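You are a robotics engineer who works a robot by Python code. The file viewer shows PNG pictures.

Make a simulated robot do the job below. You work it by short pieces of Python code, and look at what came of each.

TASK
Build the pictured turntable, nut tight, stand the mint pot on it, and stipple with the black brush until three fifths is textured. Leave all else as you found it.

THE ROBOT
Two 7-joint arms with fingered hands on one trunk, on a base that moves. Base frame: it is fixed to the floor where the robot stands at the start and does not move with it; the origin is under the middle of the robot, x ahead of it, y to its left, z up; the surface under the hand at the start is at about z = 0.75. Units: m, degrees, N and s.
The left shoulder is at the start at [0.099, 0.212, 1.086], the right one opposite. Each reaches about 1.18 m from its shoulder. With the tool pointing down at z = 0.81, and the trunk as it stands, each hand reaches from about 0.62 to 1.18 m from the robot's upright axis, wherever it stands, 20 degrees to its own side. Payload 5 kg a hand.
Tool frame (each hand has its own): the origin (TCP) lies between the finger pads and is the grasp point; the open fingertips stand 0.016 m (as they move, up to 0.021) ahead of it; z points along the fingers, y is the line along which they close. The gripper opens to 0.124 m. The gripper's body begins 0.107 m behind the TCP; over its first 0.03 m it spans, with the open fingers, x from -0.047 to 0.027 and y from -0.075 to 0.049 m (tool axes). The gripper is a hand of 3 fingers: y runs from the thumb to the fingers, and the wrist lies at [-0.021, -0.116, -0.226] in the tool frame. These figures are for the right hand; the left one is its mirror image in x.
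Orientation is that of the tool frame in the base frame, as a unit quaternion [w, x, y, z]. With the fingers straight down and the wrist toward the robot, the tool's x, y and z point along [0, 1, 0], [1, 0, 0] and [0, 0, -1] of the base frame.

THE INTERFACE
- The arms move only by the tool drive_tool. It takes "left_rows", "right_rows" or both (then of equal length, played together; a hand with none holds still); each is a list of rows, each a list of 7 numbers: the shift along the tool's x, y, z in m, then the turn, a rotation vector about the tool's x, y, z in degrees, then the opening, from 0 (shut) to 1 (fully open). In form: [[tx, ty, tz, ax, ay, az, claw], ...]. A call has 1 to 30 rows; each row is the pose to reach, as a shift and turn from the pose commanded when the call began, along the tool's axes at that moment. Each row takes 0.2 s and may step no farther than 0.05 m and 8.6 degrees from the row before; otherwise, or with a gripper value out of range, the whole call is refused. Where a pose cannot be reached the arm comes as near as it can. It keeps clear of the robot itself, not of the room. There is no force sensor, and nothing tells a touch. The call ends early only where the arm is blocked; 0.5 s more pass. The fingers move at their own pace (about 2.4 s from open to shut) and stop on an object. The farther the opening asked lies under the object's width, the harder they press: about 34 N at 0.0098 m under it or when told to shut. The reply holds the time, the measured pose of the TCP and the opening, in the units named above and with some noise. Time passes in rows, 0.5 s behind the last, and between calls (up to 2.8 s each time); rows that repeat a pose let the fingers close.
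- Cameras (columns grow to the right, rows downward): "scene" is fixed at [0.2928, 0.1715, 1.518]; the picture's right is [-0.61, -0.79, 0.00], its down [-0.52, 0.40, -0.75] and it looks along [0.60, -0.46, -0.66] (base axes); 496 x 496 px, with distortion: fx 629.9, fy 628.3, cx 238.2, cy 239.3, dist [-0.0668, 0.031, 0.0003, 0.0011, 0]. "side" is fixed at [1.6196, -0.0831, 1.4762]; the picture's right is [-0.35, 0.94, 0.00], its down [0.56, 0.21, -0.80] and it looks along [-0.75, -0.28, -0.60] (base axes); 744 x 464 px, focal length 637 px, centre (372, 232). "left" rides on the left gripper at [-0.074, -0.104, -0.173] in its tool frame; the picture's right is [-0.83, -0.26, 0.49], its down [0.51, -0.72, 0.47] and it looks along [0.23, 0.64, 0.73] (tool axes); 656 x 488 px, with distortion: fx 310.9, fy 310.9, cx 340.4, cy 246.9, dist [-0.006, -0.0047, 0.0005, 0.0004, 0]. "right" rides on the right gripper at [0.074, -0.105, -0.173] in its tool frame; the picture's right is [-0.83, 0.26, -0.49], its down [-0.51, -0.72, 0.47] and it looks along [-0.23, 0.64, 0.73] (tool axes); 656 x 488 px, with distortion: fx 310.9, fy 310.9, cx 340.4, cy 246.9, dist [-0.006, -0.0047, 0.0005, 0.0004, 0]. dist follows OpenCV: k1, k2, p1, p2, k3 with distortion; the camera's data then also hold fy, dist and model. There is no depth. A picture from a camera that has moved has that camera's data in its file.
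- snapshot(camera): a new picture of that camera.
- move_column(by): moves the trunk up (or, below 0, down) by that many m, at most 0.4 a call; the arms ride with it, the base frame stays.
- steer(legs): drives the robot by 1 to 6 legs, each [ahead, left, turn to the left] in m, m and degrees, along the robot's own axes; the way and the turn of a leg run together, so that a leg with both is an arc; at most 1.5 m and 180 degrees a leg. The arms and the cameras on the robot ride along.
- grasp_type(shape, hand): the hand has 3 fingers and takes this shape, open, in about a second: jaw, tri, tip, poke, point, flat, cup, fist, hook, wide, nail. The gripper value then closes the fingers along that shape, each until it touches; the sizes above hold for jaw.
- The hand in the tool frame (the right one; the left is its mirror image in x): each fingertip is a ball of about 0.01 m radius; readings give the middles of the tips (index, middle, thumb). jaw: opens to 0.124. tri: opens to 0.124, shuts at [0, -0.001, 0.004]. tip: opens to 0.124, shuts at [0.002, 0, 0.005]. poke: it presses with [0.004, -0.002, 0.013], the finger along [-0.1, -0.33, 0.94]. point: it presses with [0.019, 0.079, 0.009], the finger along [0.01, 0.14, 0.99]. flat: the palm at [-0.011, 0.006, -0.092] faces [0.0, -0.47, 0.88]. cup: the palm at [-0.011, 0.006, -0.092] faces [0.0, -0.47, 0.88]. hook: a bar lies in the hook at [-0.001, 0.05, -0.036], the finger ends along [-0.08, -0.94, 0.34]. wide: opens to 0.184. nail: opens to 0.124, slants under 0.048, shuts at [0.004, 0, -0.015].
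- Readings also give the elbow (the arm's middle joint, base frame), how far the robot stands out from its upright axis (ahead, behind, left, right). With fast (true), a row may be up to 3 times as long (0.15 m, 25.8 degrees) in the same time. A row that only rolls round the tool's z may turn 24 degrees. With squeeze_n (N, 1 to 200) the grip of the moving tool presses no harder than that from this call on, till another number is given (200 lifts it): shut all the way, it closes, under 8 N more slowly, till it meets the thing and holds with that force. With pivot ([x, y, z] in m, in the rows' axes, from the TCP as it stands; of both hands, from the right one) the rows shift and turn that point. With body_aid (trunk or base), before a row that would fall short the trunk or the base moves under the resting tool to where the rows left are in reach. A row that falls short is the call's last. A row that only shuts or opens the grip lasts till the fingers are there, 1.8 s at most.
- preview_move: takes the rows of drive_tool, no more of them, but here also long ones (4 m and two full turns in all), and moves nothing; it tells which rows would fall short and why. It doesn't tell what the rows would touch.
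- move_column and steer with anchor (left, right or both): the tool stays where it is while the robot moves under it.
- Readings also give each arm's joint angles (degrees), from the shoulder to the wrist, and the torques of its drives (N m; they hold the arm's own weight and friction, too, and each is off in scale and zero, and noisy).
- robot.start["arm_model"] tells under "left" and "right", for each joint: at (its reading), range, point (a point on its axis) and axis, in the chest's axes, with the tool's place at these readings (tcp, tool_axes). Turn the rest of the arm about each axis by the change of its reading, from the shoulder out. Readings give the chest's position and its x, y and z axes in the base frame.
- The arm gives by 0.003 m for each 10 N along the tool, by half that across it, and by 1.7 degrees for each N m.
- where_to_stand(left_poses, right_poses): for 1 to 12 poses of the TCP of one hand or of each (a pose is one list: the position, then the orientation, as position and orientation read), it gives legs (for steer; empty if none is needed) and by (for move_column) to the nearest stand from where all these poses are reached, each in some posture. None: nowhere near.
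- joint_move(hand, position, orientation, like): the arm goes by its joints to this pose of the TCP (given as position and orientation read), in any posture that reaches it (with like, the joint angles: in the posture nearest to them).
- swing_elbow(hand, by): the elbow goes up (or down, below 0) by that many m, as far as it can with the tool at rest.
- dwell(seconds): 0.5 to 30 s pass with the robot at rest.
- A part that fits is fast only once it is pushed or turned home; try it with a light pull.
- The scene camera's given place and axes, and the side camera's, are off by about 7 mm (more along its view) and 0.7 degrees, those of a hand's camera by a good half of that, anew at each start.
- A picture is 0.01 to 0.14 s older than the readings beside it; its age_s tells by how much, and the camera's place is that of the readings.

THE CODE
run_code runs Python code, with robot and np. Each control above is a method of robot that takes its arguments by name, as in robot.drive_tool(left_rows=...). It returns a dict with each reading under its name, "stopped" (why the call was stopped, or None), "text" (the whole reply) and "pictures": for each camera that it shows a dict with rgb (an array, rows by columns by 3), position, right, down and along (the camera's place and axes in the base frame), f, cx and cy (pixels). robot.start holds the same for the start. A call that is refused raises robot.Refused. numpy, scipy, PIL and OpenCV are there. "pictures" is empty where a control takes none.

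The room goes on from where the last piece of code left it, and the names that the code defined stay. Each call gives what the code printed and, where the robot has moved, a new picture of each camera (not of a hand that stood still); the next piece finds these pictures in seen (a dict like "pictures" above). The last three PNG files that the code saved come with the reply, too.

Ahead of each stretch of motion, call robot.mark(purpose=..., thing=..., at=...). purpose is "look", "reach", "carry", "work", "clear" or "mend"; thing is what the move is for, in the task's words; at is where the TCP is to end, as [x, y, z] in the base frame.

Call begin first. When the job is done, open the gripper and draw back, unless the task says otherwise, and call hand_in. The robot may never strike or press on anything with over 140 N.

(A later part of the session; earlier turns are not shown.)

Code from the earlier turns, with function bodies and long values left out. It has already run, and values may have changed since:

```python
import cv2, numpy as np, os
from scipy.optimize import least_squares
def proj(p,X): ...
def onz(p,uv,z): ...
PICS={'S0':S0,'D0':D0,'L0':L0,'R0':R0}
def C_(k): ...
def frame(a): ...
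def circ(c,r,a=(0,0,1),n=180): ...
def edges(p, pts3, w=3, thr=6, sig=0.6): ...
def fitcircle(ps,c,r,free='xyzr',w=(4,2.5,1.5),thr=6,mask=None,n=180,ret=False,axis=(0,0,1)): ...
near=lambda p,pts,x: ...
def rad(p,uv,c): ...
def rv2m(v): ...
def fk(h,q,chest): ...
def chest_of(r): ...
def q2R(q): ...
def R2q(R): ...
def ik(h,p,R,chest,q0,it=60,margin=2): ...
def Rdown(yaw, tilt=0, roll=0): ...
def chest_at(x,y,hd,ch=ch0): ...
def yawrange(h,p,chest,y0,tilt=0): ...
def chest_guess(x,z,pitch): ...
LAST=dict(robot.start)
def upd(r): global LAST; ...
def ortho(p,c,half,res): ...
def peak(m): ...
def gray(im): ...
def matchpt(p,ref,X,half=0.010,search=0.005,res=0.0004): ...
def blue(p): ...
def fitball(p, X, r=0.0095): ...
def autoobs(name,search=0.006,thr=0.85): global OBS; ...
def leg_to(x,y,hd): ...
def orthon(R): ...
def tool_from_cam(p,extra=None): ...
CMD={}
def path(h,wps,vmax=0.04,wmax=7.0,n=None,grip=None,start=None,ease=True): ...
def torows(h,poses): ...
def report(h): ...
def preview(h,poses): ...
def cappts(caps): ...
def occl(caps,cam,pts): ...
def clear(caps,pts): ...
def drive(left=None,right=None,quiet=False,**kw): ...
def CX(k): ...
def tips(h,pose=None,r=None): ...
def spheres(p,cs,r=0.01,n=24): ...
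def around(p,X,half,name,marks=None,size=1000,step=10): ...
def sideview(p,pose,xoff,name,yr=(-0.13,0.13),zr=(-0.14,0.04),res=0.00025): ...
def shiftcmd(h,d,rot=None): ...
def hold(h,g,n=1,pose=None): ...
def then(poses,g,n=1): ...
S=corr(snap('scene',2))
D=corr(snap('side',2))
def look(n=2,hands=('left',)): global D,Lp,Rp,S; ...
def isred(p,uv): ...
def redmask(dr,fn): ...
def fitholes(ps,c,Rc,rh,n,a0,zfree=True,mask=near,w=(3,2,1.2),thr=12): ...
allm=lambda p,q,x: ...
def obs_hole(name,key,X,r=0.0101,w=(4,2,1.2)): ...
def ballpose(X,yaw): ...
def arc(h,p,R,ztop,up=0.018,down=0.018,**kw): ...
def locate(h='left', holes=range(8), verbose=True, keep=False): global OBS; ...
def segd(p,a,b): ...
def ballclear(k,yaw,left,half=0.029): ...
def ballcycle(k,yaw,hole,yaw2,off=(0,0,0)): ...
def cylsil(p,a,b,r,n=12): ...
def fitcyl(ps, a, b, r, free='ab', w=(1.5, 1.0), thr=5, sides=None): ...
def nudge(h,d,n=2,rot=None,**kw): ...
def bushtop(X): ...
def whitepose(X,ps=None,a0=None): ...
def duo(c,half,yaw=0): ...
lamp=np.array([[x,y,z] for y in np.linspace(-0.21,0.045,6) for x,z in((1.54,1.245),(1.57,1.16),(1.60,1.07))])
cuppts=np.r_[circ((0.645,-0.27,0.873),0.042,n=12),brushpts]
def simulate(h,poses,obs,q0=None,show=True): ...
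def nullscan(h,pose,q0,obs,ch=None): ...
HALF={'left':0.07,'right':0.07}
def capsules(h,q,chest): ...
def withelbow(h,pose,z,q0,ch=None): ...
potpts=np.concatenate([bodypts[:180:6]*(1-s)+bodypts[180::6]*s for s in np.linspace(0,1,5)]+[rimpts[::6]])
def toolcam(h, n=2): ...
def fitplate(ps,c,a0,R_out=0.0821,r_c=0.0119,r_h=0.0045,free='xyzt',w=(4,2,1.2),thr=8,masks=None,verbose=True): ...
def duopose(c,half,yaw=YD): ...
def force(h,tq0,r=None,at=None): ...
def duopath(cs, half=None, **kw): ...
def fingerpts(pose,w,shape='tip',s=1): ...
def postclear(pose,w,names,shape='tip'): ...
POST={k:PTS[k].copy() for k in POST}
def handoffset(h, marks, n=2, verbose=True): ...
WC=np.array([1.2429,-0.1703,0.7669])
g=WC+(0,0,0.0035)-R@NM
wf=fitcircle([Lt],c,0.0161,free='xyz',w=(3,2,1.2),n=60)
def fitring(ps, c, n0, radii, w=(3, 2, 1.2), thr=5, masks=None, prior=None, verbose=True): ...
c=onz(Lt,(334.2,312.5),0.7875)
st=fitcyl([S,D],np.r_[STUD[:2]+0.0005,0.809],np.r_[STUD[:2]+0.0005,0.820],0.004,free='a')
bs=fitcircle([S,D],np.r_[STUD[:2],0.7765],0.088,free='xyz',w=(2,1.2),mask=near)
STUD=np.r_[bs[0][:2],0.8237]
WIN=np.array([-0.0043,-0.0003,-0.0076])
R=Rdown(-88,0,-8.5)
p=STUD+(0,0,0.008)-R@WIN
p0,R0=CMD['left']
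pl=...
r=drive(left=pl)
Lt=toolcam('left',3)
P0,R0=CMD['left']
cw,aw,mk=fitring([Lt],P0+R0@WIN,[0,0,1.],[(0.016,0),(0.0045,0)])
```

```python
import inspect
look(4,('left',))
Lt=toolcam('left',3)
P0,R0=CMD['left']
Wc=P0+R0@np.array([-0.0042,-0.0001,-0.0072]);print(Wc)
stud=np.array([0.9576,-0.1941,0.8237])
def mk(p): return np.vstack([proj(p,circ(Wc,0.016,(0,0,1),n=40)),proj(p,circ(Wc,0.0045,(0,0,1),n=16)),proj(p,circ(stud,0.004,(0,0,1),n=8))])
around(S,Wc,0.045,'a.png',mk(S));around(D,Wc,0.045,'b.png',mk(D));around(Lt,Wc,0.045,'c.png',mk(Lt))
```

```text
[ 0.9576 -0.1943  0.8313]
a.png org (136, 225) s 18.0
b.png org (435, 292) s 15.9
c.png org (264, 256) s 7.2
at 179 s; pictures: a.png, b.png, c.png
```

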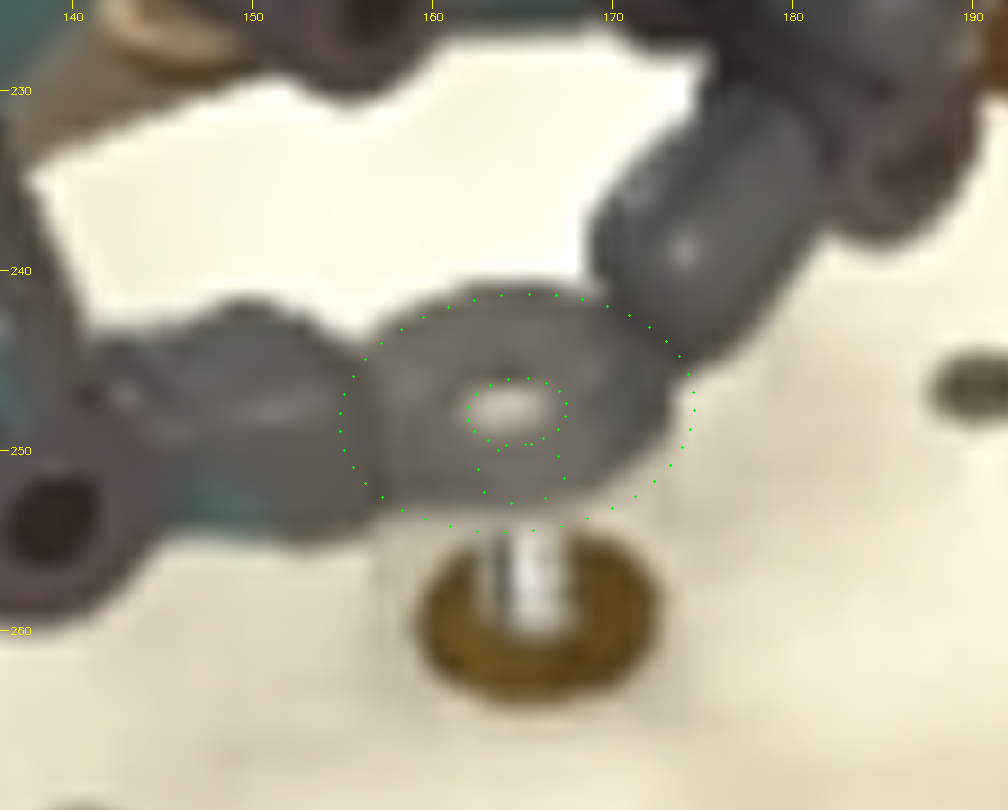

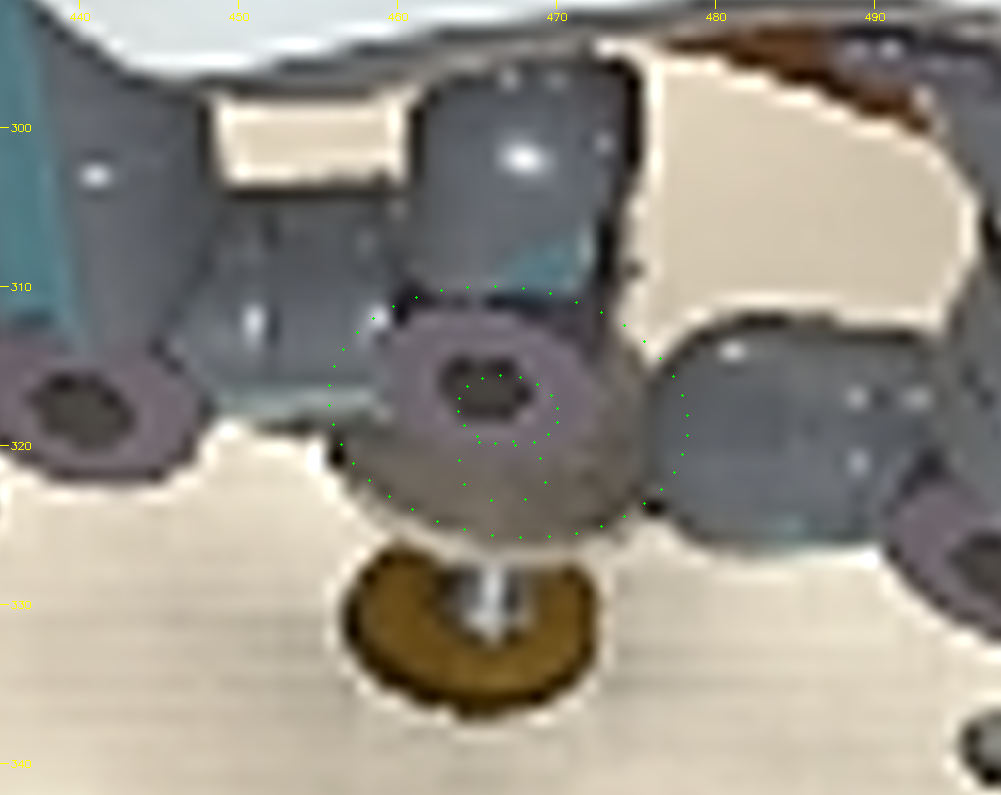

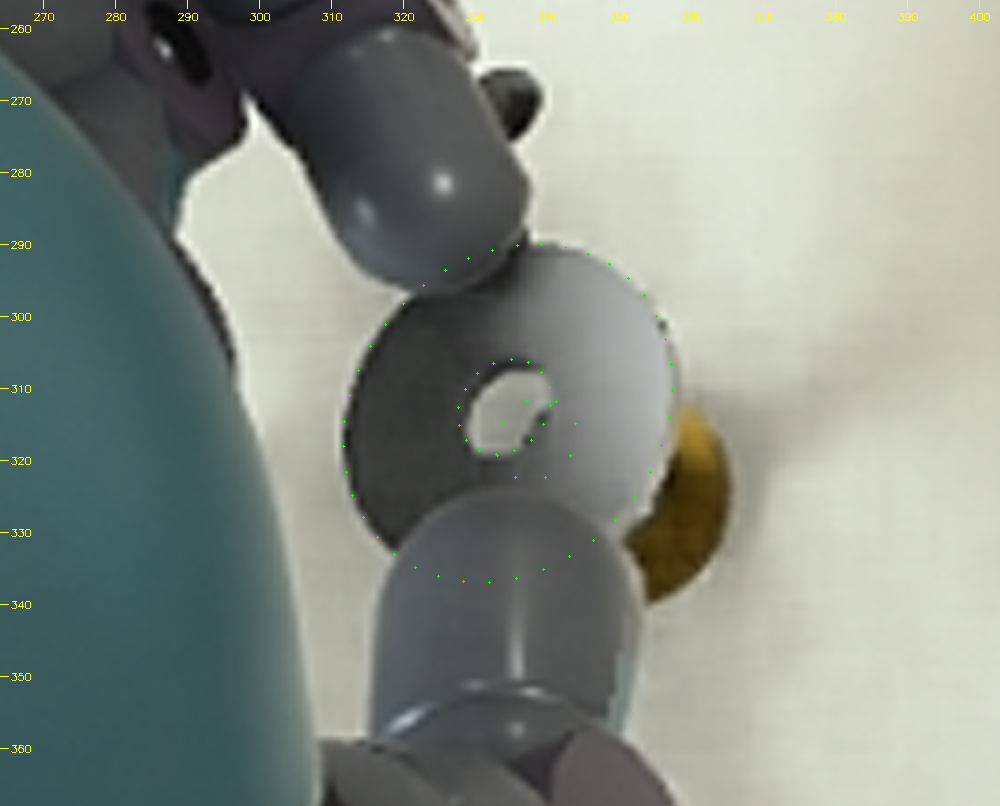

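```python
def wm(p,pts,x):
    d=pts-x[:3]; return np.abs(d[:,0])>0.0085 if p['cam']=='scene' else (d[:,0]>0.009)
print(fitcircle([S,D],Wc,0.016,'xyz',w=(2,1.5,1.2),mask=wm))
print(fitcircle([S,D],Wc,0.016,'xyzr',w=(2,1.5,1.2),mask=wm))
print(fitcircle([S,D],Wc,0.016,'xy',w=(2,1.5,1.2),mask=wm))
# hole centre in scene
g=S['rgb'].astype(float).mean(2);y0,x0=244,160;sub=g[y0:y0+8,x0:x0+9];w=np.clip(sub-125,0,None);yy,xx=np.mgrid[y0:y0+8,x0:x0+9]
uv=np.array([(w*xx).sum(),(w*yy).sum()])/w.sum();print(uv,proj(S,Wc),onz(S,uv,Wc[2]),onz(S,uv,Wc[2]-0.001))
# bush top
print(fitcircle([S,D],(0.9576,-0.1941,0.806),0.011,'xyzr',w=(2,1.5,1.2),mask=lambda p,pts,x:((pts-x[:3])@(p['position']-x[:3]))>0))
print([ (np.round(r['left_position'],4)) for r in S['reads']] if 'left_position' in S['reads'][0] else S['reads'][0].keys())
```

```text
(array([ 0.9604, -0.1945,  0.8309,  0.016 ]), (162, 0.18))
(array([ 0.9604, -0.1947,  0.8309,  0.0157]), (162, 0.12))
(array([ 0.9601, -0.1946,  0.8313,  0.016 ]), (155, 0.16))
[164.0712 247.6446] [[164.7102 247.8579]] [ 0.9587 -0.1937  0.8313] [ 0.9596 -0.1942  0.8303]
(array([ 0.9585, -0.1952,  0.8041,  0.0113]), (180, 0.11))
dict_keys(['stopped', 'text', 'taken'])
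at 179 s; pictures: none, as the robot has not moved
```

```python
for c in [(0.9576,-0.1941),(0.9585,-0.1952)]:
    for z in (0.806,0.812): print(c,z,proj(S,(*c,z)),proj(D,(*c,z)))
for c,nm in [((0.9585,-0.1952),'n')]:
    m=lambda p:np.vstack([proj(p,circ((*c,0.806),0.004,(0,0,1),n=16)),proj(p,circ((*c,0.812),0.004,(0,0,1),n=16)),proj(p,circ((*c,0.806),0.011,(0,0,1),n=24)),proj(p,circ((*c,0.8047),0.011,(0,0,1),n=24))])
    around(S,(*c,0.812),0.025,'a.png',m(S));around(D,(*c,0.812),0.025,'b.png',m(D))
print(fitcircle([S,D],(0.9576,-0.1941,0.7767),0.088,'xyzr',w=(2,1.5,1.2)))
```

```text
(0.9576, -0.1941) 0.806 [[165.6932 259.1658]] [[465.5729 330.3474]]
(0.9576, -0.1941) 0.812 [[165.4442 256.525 ]] [[465.9117 327.4078]]
(0.9585, -0.1952) 0.806 [[165.966  258.5937]] [[464.6814 330.5764]]
(0.9585, -0.1952) 0.812 [[165.7182 255.9533]] [[465.0169 327.6366]]
(ps, a, b, r, free='ab', w=(1.5, 1.0), thr=5, sides=None)
a.png org (150, 243) s 32.9
b.png org (447, 313) s 28.9
(array([ 0.9575, -0.1941,  0.777 ,  0.0881]), (208, 0.17))
at 179 s; pictures: a.png, b.png
```

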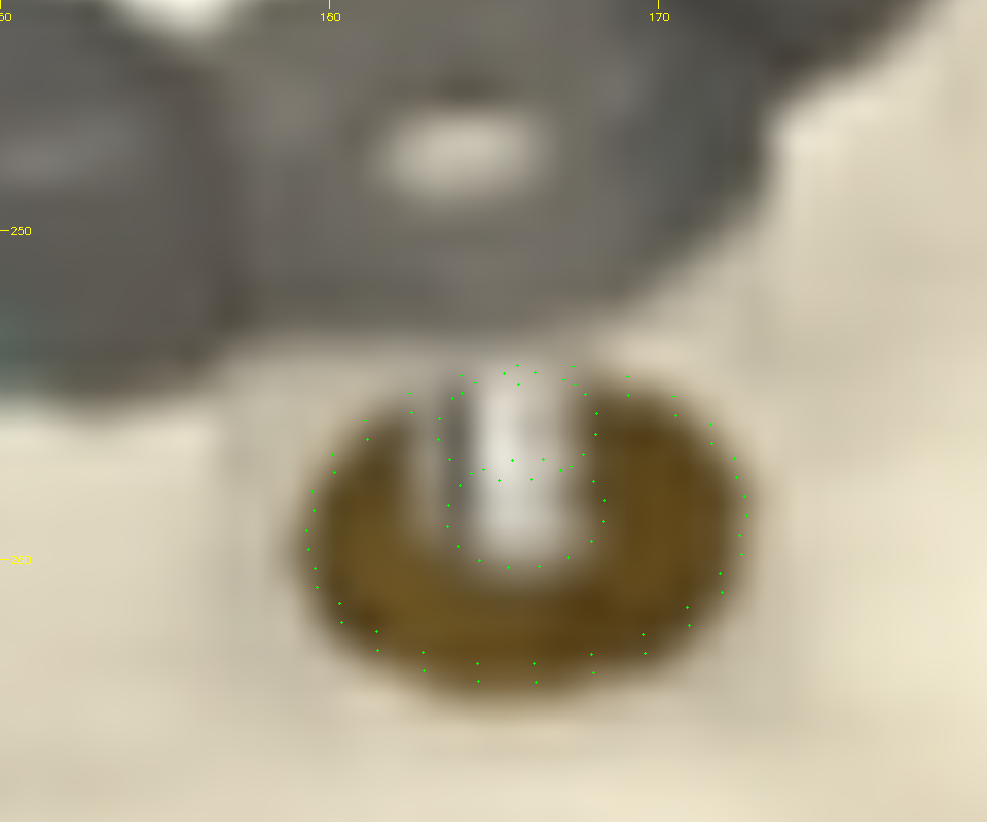

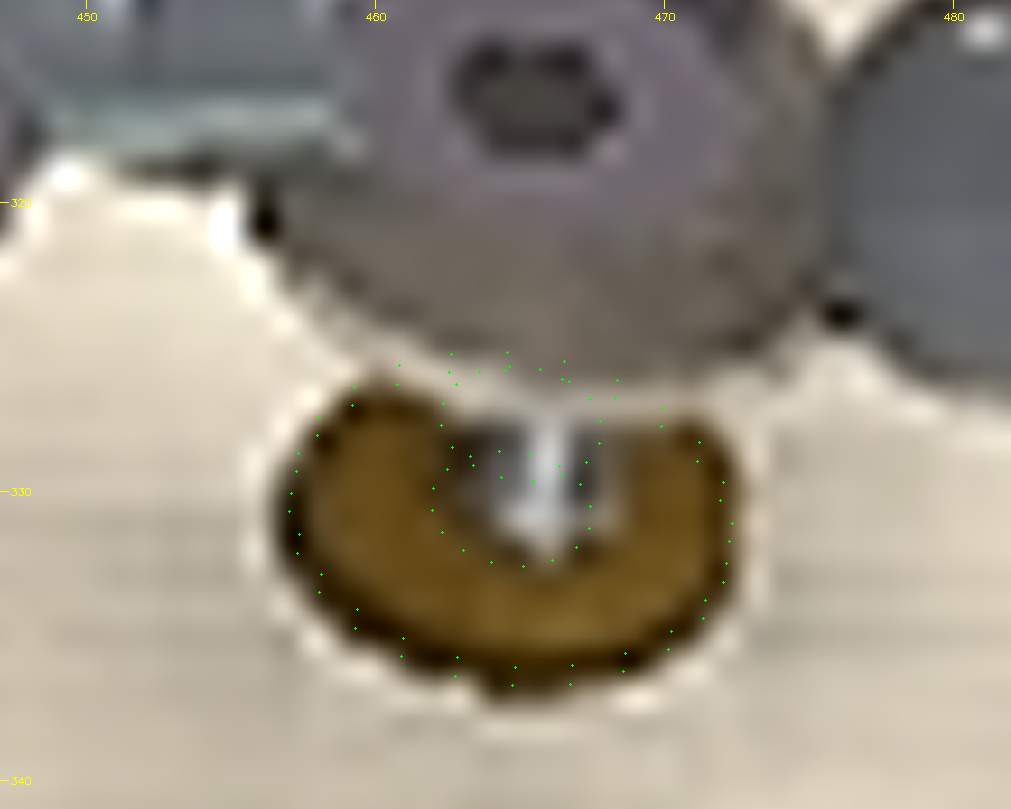

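```python
robot.mark(purpose="carry",thing="washer",at=[0.9583,-0.1938,0.801])
nudge('left',(-0.0024,0.0004,-0.003),n=2)
look(4,('left',))
W2=np.array([0.9578,-0.1942,0.828])
print(fitcircle([S,D],W2,0.0157,'xyz',w=(2,1.5,1.2),mask=wm))
g=S['rgb'].astype(float).mean(2)
def mk(p): return np.vstack([proj(p,circ(W2,0.0157,(0,0,1),n=40)),proj(p,circ(W2,0.0045,(0,0,1),n=16)),proj(p,circ(stud,0.004,(0,0,1),n=8))])
around(S,W2,0.03,'a.png',mk(S));around(D,W2,0.03,'b.png',mk(D))
```

```text
left: cmd [ 0.9583 -0.1938  0.8205] meas-cmd mm [ 0.7 -1.8  0.9] rot [0.1 0.2 0.3] w 0.0227 elbow [1.39 0.11 0.93]
(array([ 0.9583, -0.1955,  0.8278,  0.0157]), (137, 0.15))
a.png org (146, 234) s 27.1
b.png org (445, 302) s 23.9
at 180 s; pictures: scene, side, a.png, b.png
```

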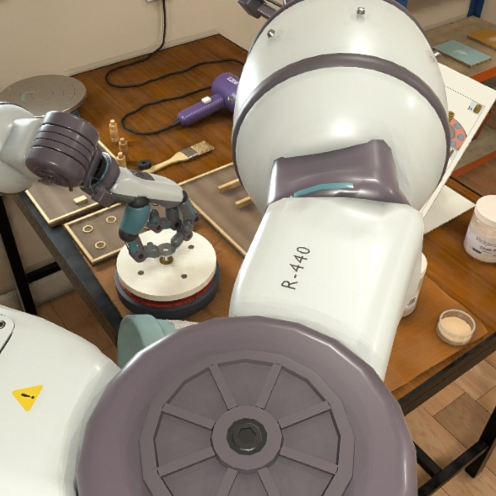

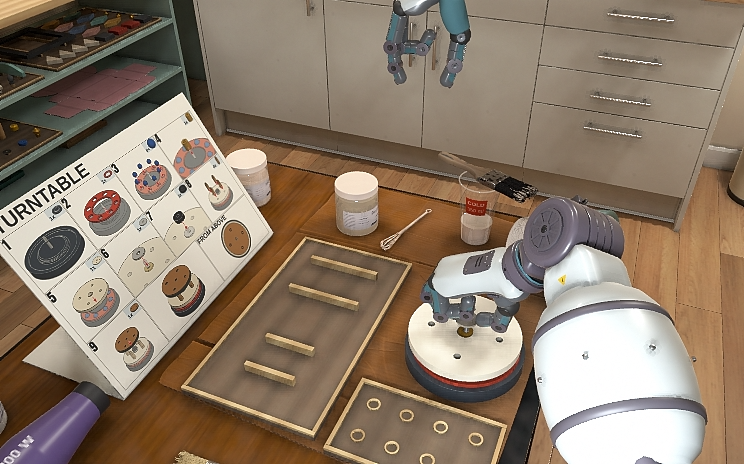

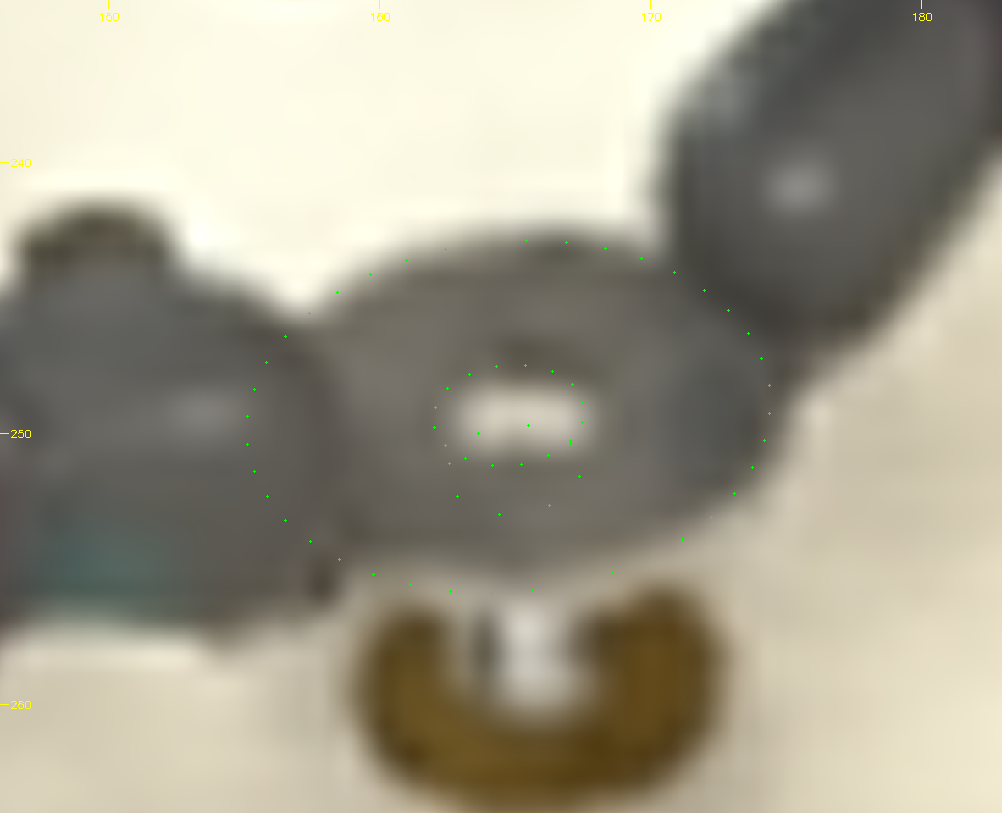

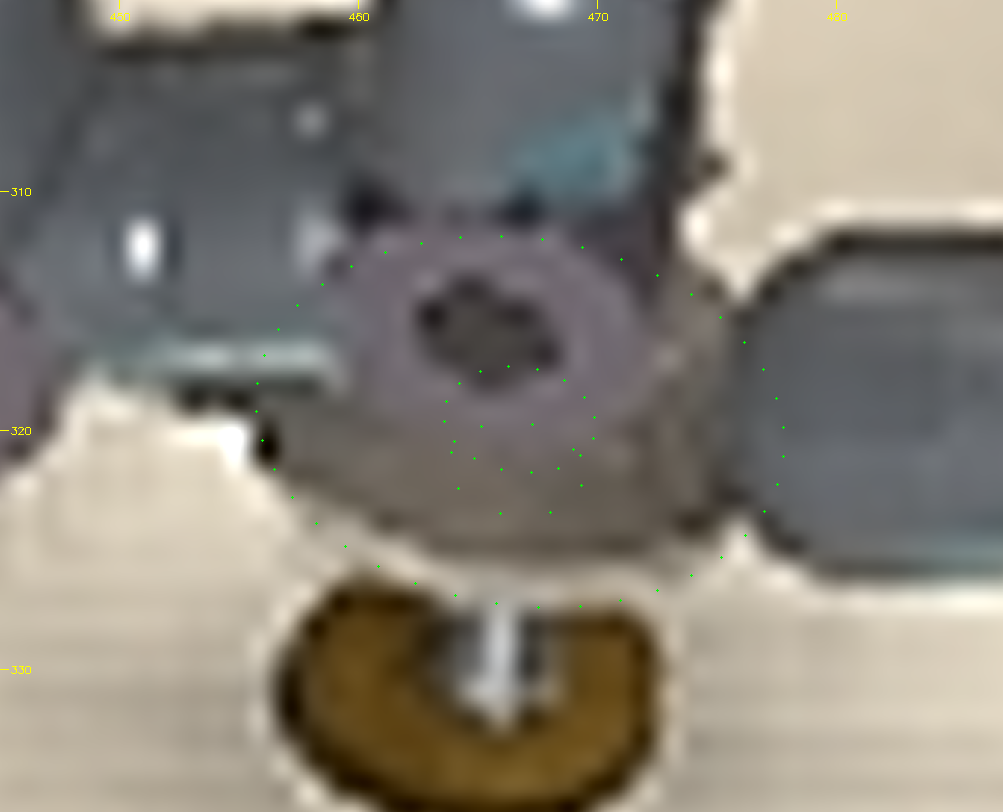

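```python
for W3 in [(0.9575,-0.195,0.830),(0.957,-0.1955,0.8295)]:
    print(fitcircle([S,D],np.array(W3),0.0157,'xyz',w=(1.0,0.8,0.8),mask=wm))
x,_=fitcircle([S,D],np.array(W3),0.0157,'xyz',w=(1.0,0.8,0.8),mask=wm);W2=x[:3]
g=S['rgb'].astype(float).mean(2);y0,x0=246,161;sub=g[y0:y0+8,x0:x0+9];w=np.clip(sub-125,0,None);yy,xx=np.mgrid[y0:y0+8,x0:x0+9]
uv=np.array([(w*xx).sum(),(w*yy).sum()])/w.sum();print(uv,onz(S,uv,W2[2]-0.001))
around(S,W2,0.03,'a.png',mk(S));around(D,W2,0.03,'b.png',mk(D))
Lt=toolcam('left',3);around(Lt,W2,0.04,'c.png',mk(Lt))
```

```text
(array([ 0.9565, -0.1951,  0.8297,  0.0157]), (150, 0.16))
(array([ 0.9565, -0.1951,  0.8297,  0.0157]), (149, 0.16))
[165.2517 249.4425] [ 0.9564 -0.1943  0.8287]
a.png org (147, 233) s 27.1
b.png org (445, 301) s 23.9
c.png org (269, 261) s 8.1
at 180 s; pictures: a.png, b.png, c.png
```

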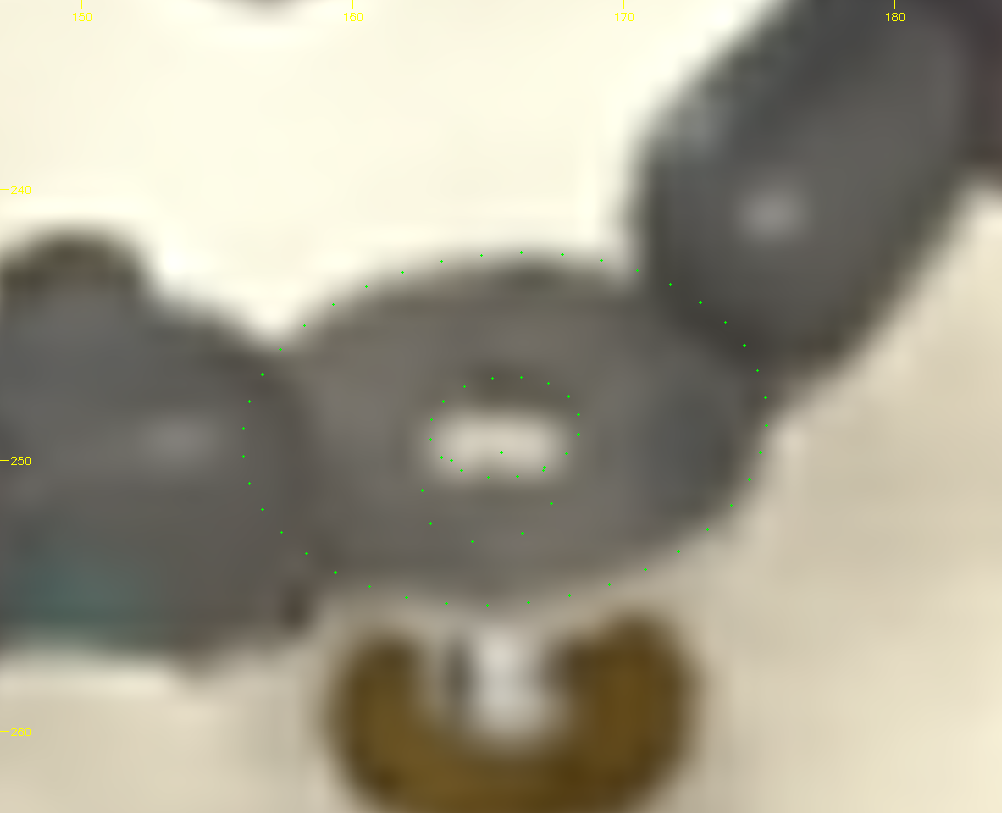

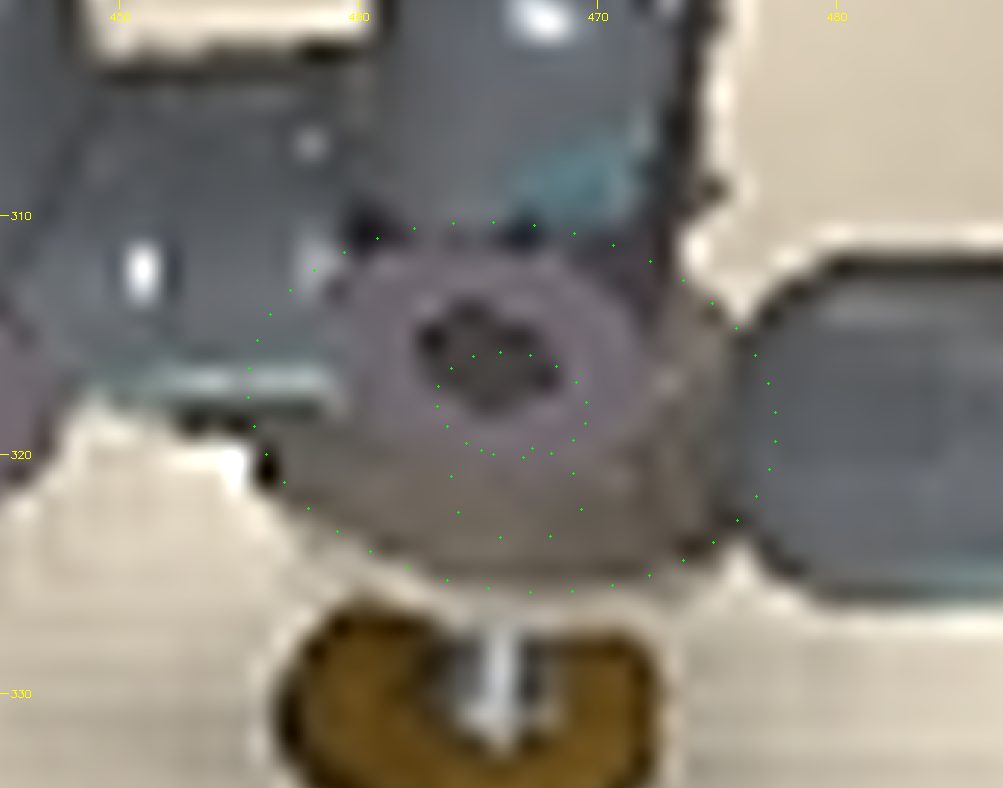

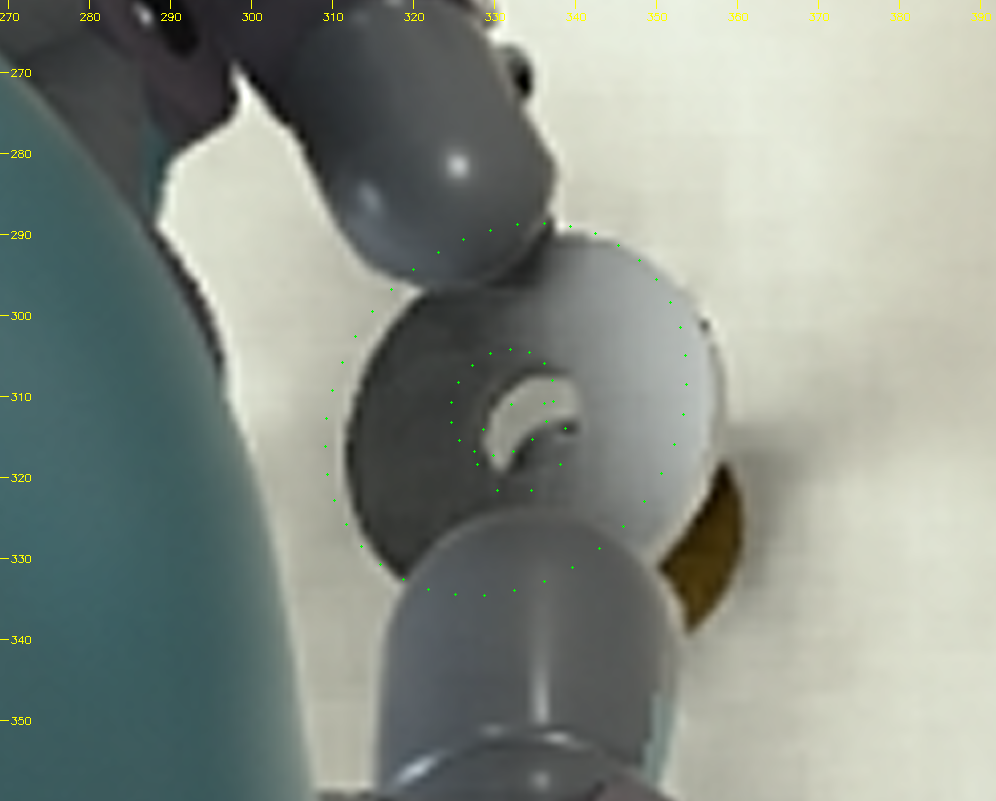

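```python
P0,R0=CMD['left']
drive(left=path('left',[(P0+(0.0007,0.0008,-0.002),R0),(P0+(0.0007,0.0008,-0.011),R0)],n=5))
look(3,('left',));Lt=toolcam('left',2)
W2=np.array([0.9576,-0.1941,0.8187])
around(S,W2,0.03,'a.png',mk(S));around(D,W2,0.03,'b.png',mk(D));around(Lt,W2,0.04,'c.png',mk(Lt))
```

```text
left: cmd [ 0.959  -0.193   0.8095] meas-cmd mm [ 0.5 -2.2  1.6] rot [0.1 0.2 0.3] w 0.0227 elbow [1.39 0.12 0.93]
a.png org (146, 238) s 27.3
b.png org (445, 307) s 24.0
c.png org (268, 261) s 8.1
at 181 s; pictures: scene, left, side, a.png, b.png, c.png
```

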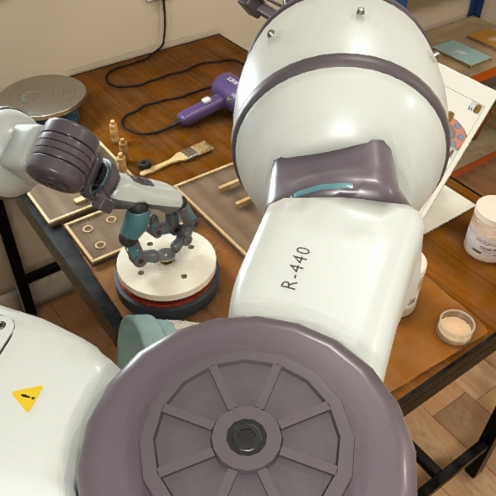

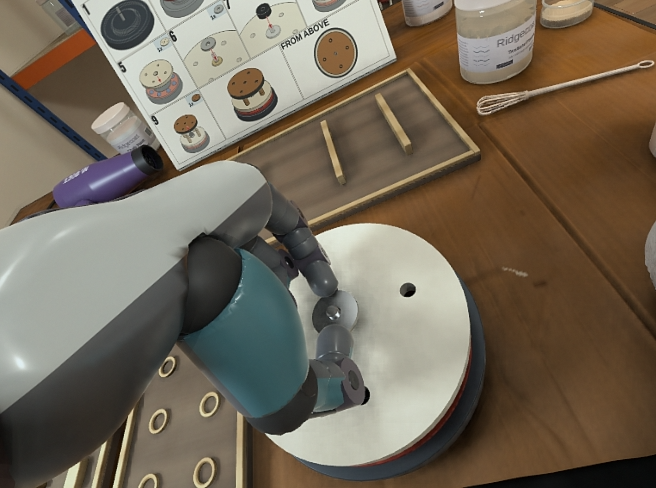

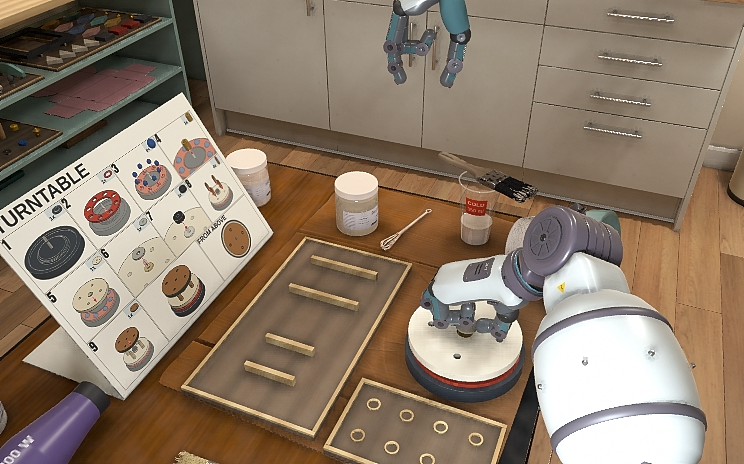

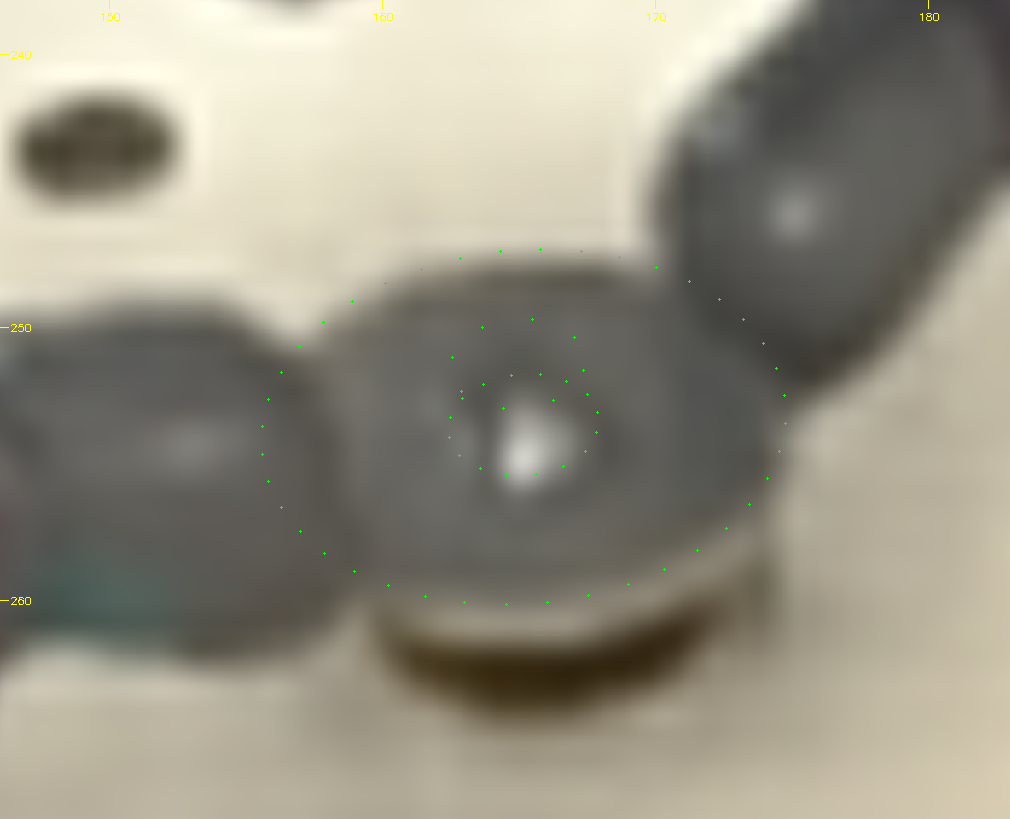

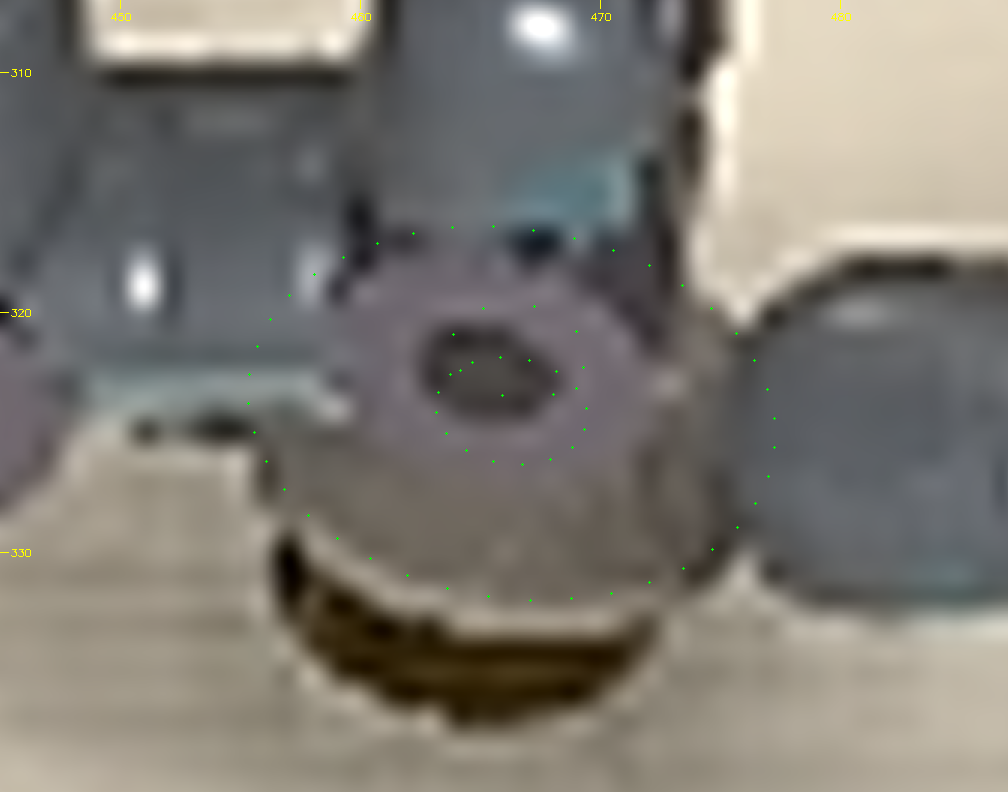

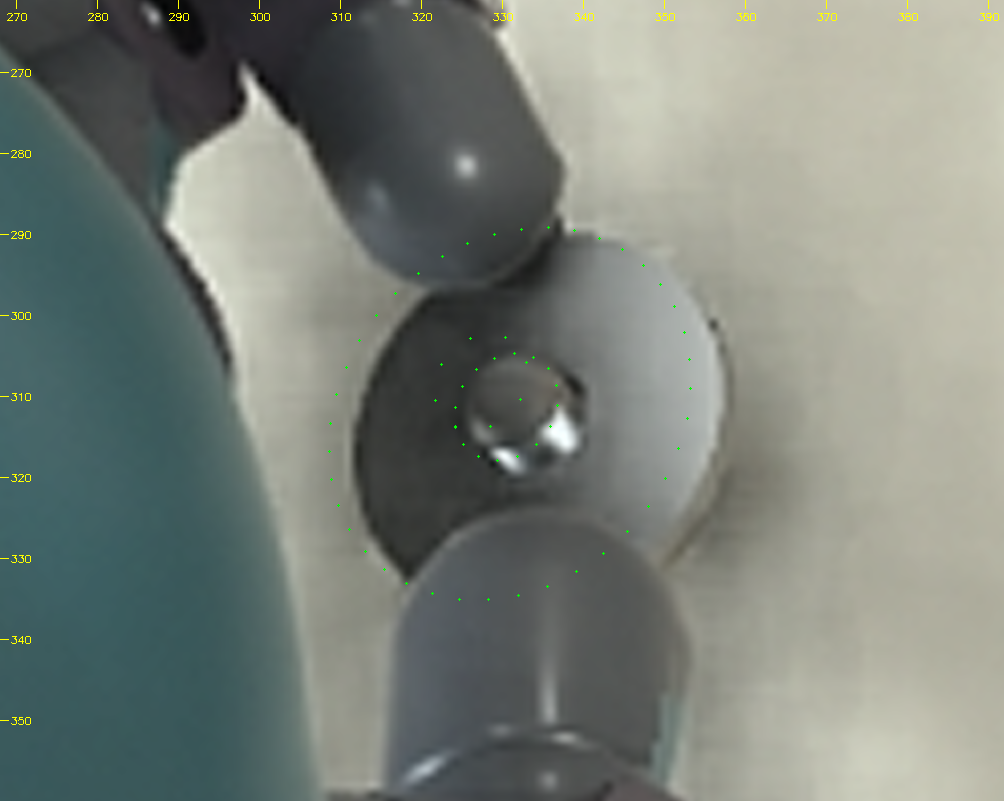

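```python
print(HALF)
obs=dict(lamp=lamp,pot=potpts,cup=cuppts)
ch=chest_of(LAST)
def sweep(h,p,yaws,q0=None,roll=0,tilt=0,every=4):
    q=np.array(q0 if q0 is not None else LAST[h+'_joint angles'],float)
    for i,y in enumerate(yaws):
        q,e=ik(h,np.array(p),Rdown(y,tilt,roll),ch,q);c=capsules(h,q,ch);pts=fk(h,q,ch)[2]
        if i%every==0: print(y,q.round(),'e %.4f'%e,'elb',pts[3].round(2),'wr',pts[5].round(2),{k:round(float(clear(c,v)),3) for k,v in obs.items()})
    return q
sweep('left',(0.9576,-0.1941,0.82),np.arange(-88,-360,-5))
print()
sweep('left',(0.9576,-0.1941,0.82),np.arange(-88,40,5))
print([ (k,np.round(v,4)) for k,v in POST.items()])
```

```text
{'left': 0.07, 'right': 0.034}
-88 [ 60.  26. -62. 116.  12. -93.  66.] e 0.0000 elb [1.37 0.09 0.94] wr [ 0.97 -0.08  1.05] {'lamp': 0.171, 'pot': 0.108, 'cup': 0.186}
-108 [ 63.  31. -63. 116.  22. -80.  51.] e 0.0000 elb [1.41 0.09 0.97] wr [ 1.01 -0.09  1.05] {'lamp': 0.124, 'pot': 0.128, 'cup': 0.213}
-128 [ 67.  35. -65. 114.  36. -67.  32.] e 0.0000 elb [1.44 0.08 1.  ] wr [ 1.05 -0.12  1.05] {'lamp': 0.085, 'pot': 0.14, 'cup': 0.21}
-148 [ 71.  37. -68. 110.  53. -58.   8.] e 0.0000 elb [1.45 0.06 1.03] wr [ 1.07 -0.15  1.05] {'lamp': 0.059, 'pot': 0.118, 'cup': 0.192}
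-168 [ 76.  37. -71. 104.  72. -57. -19.] e 0.0000 elb [1.45 0.05 1.05] wr [ 1.08 -0.19  1.05] {'lamp': 0.056, 'pot': 0.099, 'cup': 0.178}
-188 [ 78.  34. -72.  98.  87. -63. -45.] e 0.0000 elb [1.43 0.02 1.06] wr [ 1.07 -0.23  1.05] {'lamp': 0.076, 'pot': 0.087, 'cup': 0.172}
-208 [ 81.  30. -73.  91.  96. -73. -66.] e 0.0000 elb [1.4  0.   1.06] wr [ 1.05 -0.27  1.05] {'lamp': 0.101, 'pot': 0.083, 'cup': 0.176}
-228 [ 83.  26. -75.  85. 100. -84. -84.] e 0.0000 elb [ 1.37 -0.02  1.07] wr [ 1.02 -0.29  1.05] {'lamp': 0.128, 'pot': 0.085, 'cup': 0.188}
-248 [  86.   21.  -78.   80.  101.  -95. -101.] e 0.0000 elb [ 1.33 -0.04  1.08] wr [ 0.98 -0.31  1.05] {'lamp': 0.158, 'pot': 0.094, 'cup': 0.206}
-268 [  89.   17.  -81.   77.  100. -103. -117.] e 0.0000 elb [ 1.3  -0.05  1.09] wr [ 0.94 -0.31  1.05] {'lamp': 0.184, 'pot': 0.113, 'cup': 0.213}
-288 [  91.   14.  -86.   77.   96. -110. -132.] e 0.0000 elb [ 1.27 -0.07  1.11] wr [ 0.9  -0.3   1.05] {'lamp': 0.205, 'pot': 0.137, 'cup': 0.198}
-308 [  94.   13.  -92.   79.   92. -113. -148.] e 0.0000 elb [ 1.26 -0.08  1.13] wr [ 0.87 -0.27  1.05] {'lamp': 0.211, 'pot': 0.142, 'cup': 0.173}
-328 [  98.   12.  -98.   83.   86. -113. -163.] e 0.0000 elb [ 1.25 -0.08  1.15] wr [ 0.85 -0.24  1.05] {'lamp': 0.21, 'pot': 0.12, 'cup': 0.152}
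-348 [ 118.    9. -125.   90.   96.  -94. -170.] e 0.0807 elb [ 1.24 -0.1   1.3 ] wr [ 0.89 -0.22  1.06] {'lamp': 0.214, 'pot': 0.156, 'cup': 0.188}

-88 [ 60.  26. -62. 116.  12. -93.  66.] e 0.0000 elb [1.37 0.09 0.94] wr [ 0.97 -0.08  1.05] {'lamp': 0.171, 'pot': 0.108, 'cup': 0.186}
-68 [  59.   20.  -60.  113.    4. -107.   79.] e 0.0000 elb [1.32 0.09 0.92] wr [ 0.93 -0.08  1.05] {'lamp': 0.222, 'pot': 0.096, 'cup': 0.155}
-48 [  82.   22.  -86.  108.   29. -113.  120.] e 0.0001 elb [ 1.33 -0.02  1.05] wr [ 0.9  -0.09  1.05] {'lamp': 0.167, 'pot': 0.087, 'cup': 0.14}
-28 [  94.   17.  -98.  102.   50. -113.  147.] e 0.0000 elb [ 1.3  -0.07  1.13] wr [ 0.87 -0.12  1.05] {'lamp': 0.175, 'pot': 0.085, 'cup': 0.149}
-8 [  98.   14. -101.   95.   65. -113.  166.] e 0.0000 elb [ 1.27 -0.08  1.15] wr [ 0.85 -0.16  1.05] {'lamp': 0.192, 'pot': 0.089, 'cup': 0.142}
12 [  98.   12.  -98.   84.   75. -113.  170.] e 0.0454 elb [ 1.26 -0.08  1.15] wr [ 0.85 -0.23  1.04] {'lamp': 0.206, 'pot': 0.112, 'cup': 0.156}
32 [ 126.   -6. -145.   75.  133.  -81.  170.] e 0.0606 elb [ 1.11 -0.1   1.36] wr [ 0.86 -0.29  1.05] {'lamp': 0.331, 'pot': 0.127, 'cup': 0.179}
[('P1', array([ 1.2413, -0.2187,  0.8189])), ('P2', array([ 1.2659, -0.2807,  0.8162])), ('P3', array([ 1.3216, -0.3153,  0.8077])), ('P4', array([ 1.3973, -0.3329,  0.8087]))]
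at 181 s; pictures: none, as the robot has not moved
```

```python
NUT=np.array([1.2773,-0.337,0.7637])
for k,p in PICS.items():
    try:
        q=C_(k);uv=proj(q,NUT)[0];d=np.dot(NUT-q['position'],q['along'])
        if 0<uv[0]<q['rgb'].shape[1] and 0<uv[1]<q['rgb'].shape[0] and d>0: print(k,uv.round(),round(d,2),q['position'].round(2))
    except Exception as e: print(k,'err',e)
around(S,NUT,0.1,'a.png')
```

```text
S0 [144. 162.] 1.32 [0.29 0.17 1.52]
R0 [384. 111.] 0.77 [ 0.51 -0.24  1.11]
L1 [527.  74.] 0.73 [0.62 0.06 1.32]
R1 [344. 165.] 0.91 [ 0.52 -0.24  1.31]
S1 [144. 162.] 1.32 [0.29 0.17 1.52]
L2 [484. 159.] 0.68 [0.95 0.09 1.32]
R2 [258. 153.] 0.76 [ 0.7  -0.12  1.31]
L3 [366. 399.] 0.56 [ 1.04 -0.19  1.32]
S2 [144. 162.] 1.32 [0.29 0.17 1.52]
L6 [252. 225.] 0.39 [1.22 0.01 0.98]
L7 [404. 156.] 0.29 [ 1.12 -0.16  0.97]
a.png org (95, 124) s 10.5
at 181 s; pictures: a.png
```

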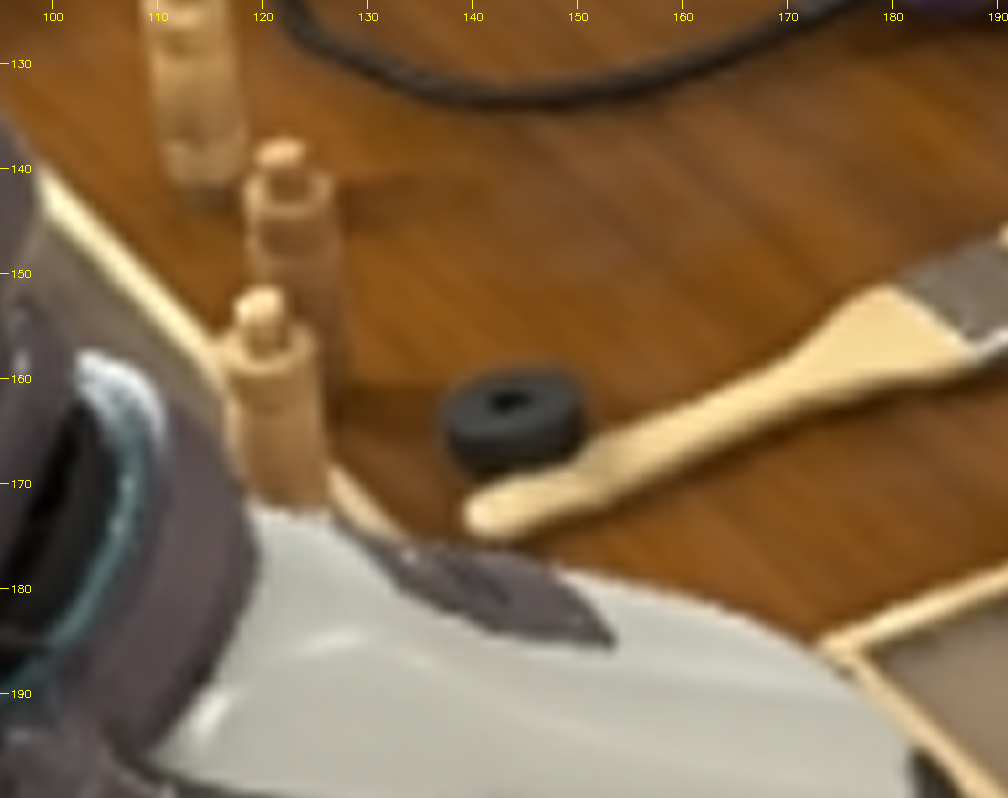

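```python
around(C_('L7'),NUT,0.07,'a.png');around(C_('L6'),NUT,0.08,'b.png');around(C_('L3'),NUT,0.09,'c.png')
```

```text
a.png org (329, 96) s 6.7
b.png org (188, 174) s 7.9
c.png org (315, 358) s 10.0
at 181 s; pictures: a.png, b.png, c.png
```

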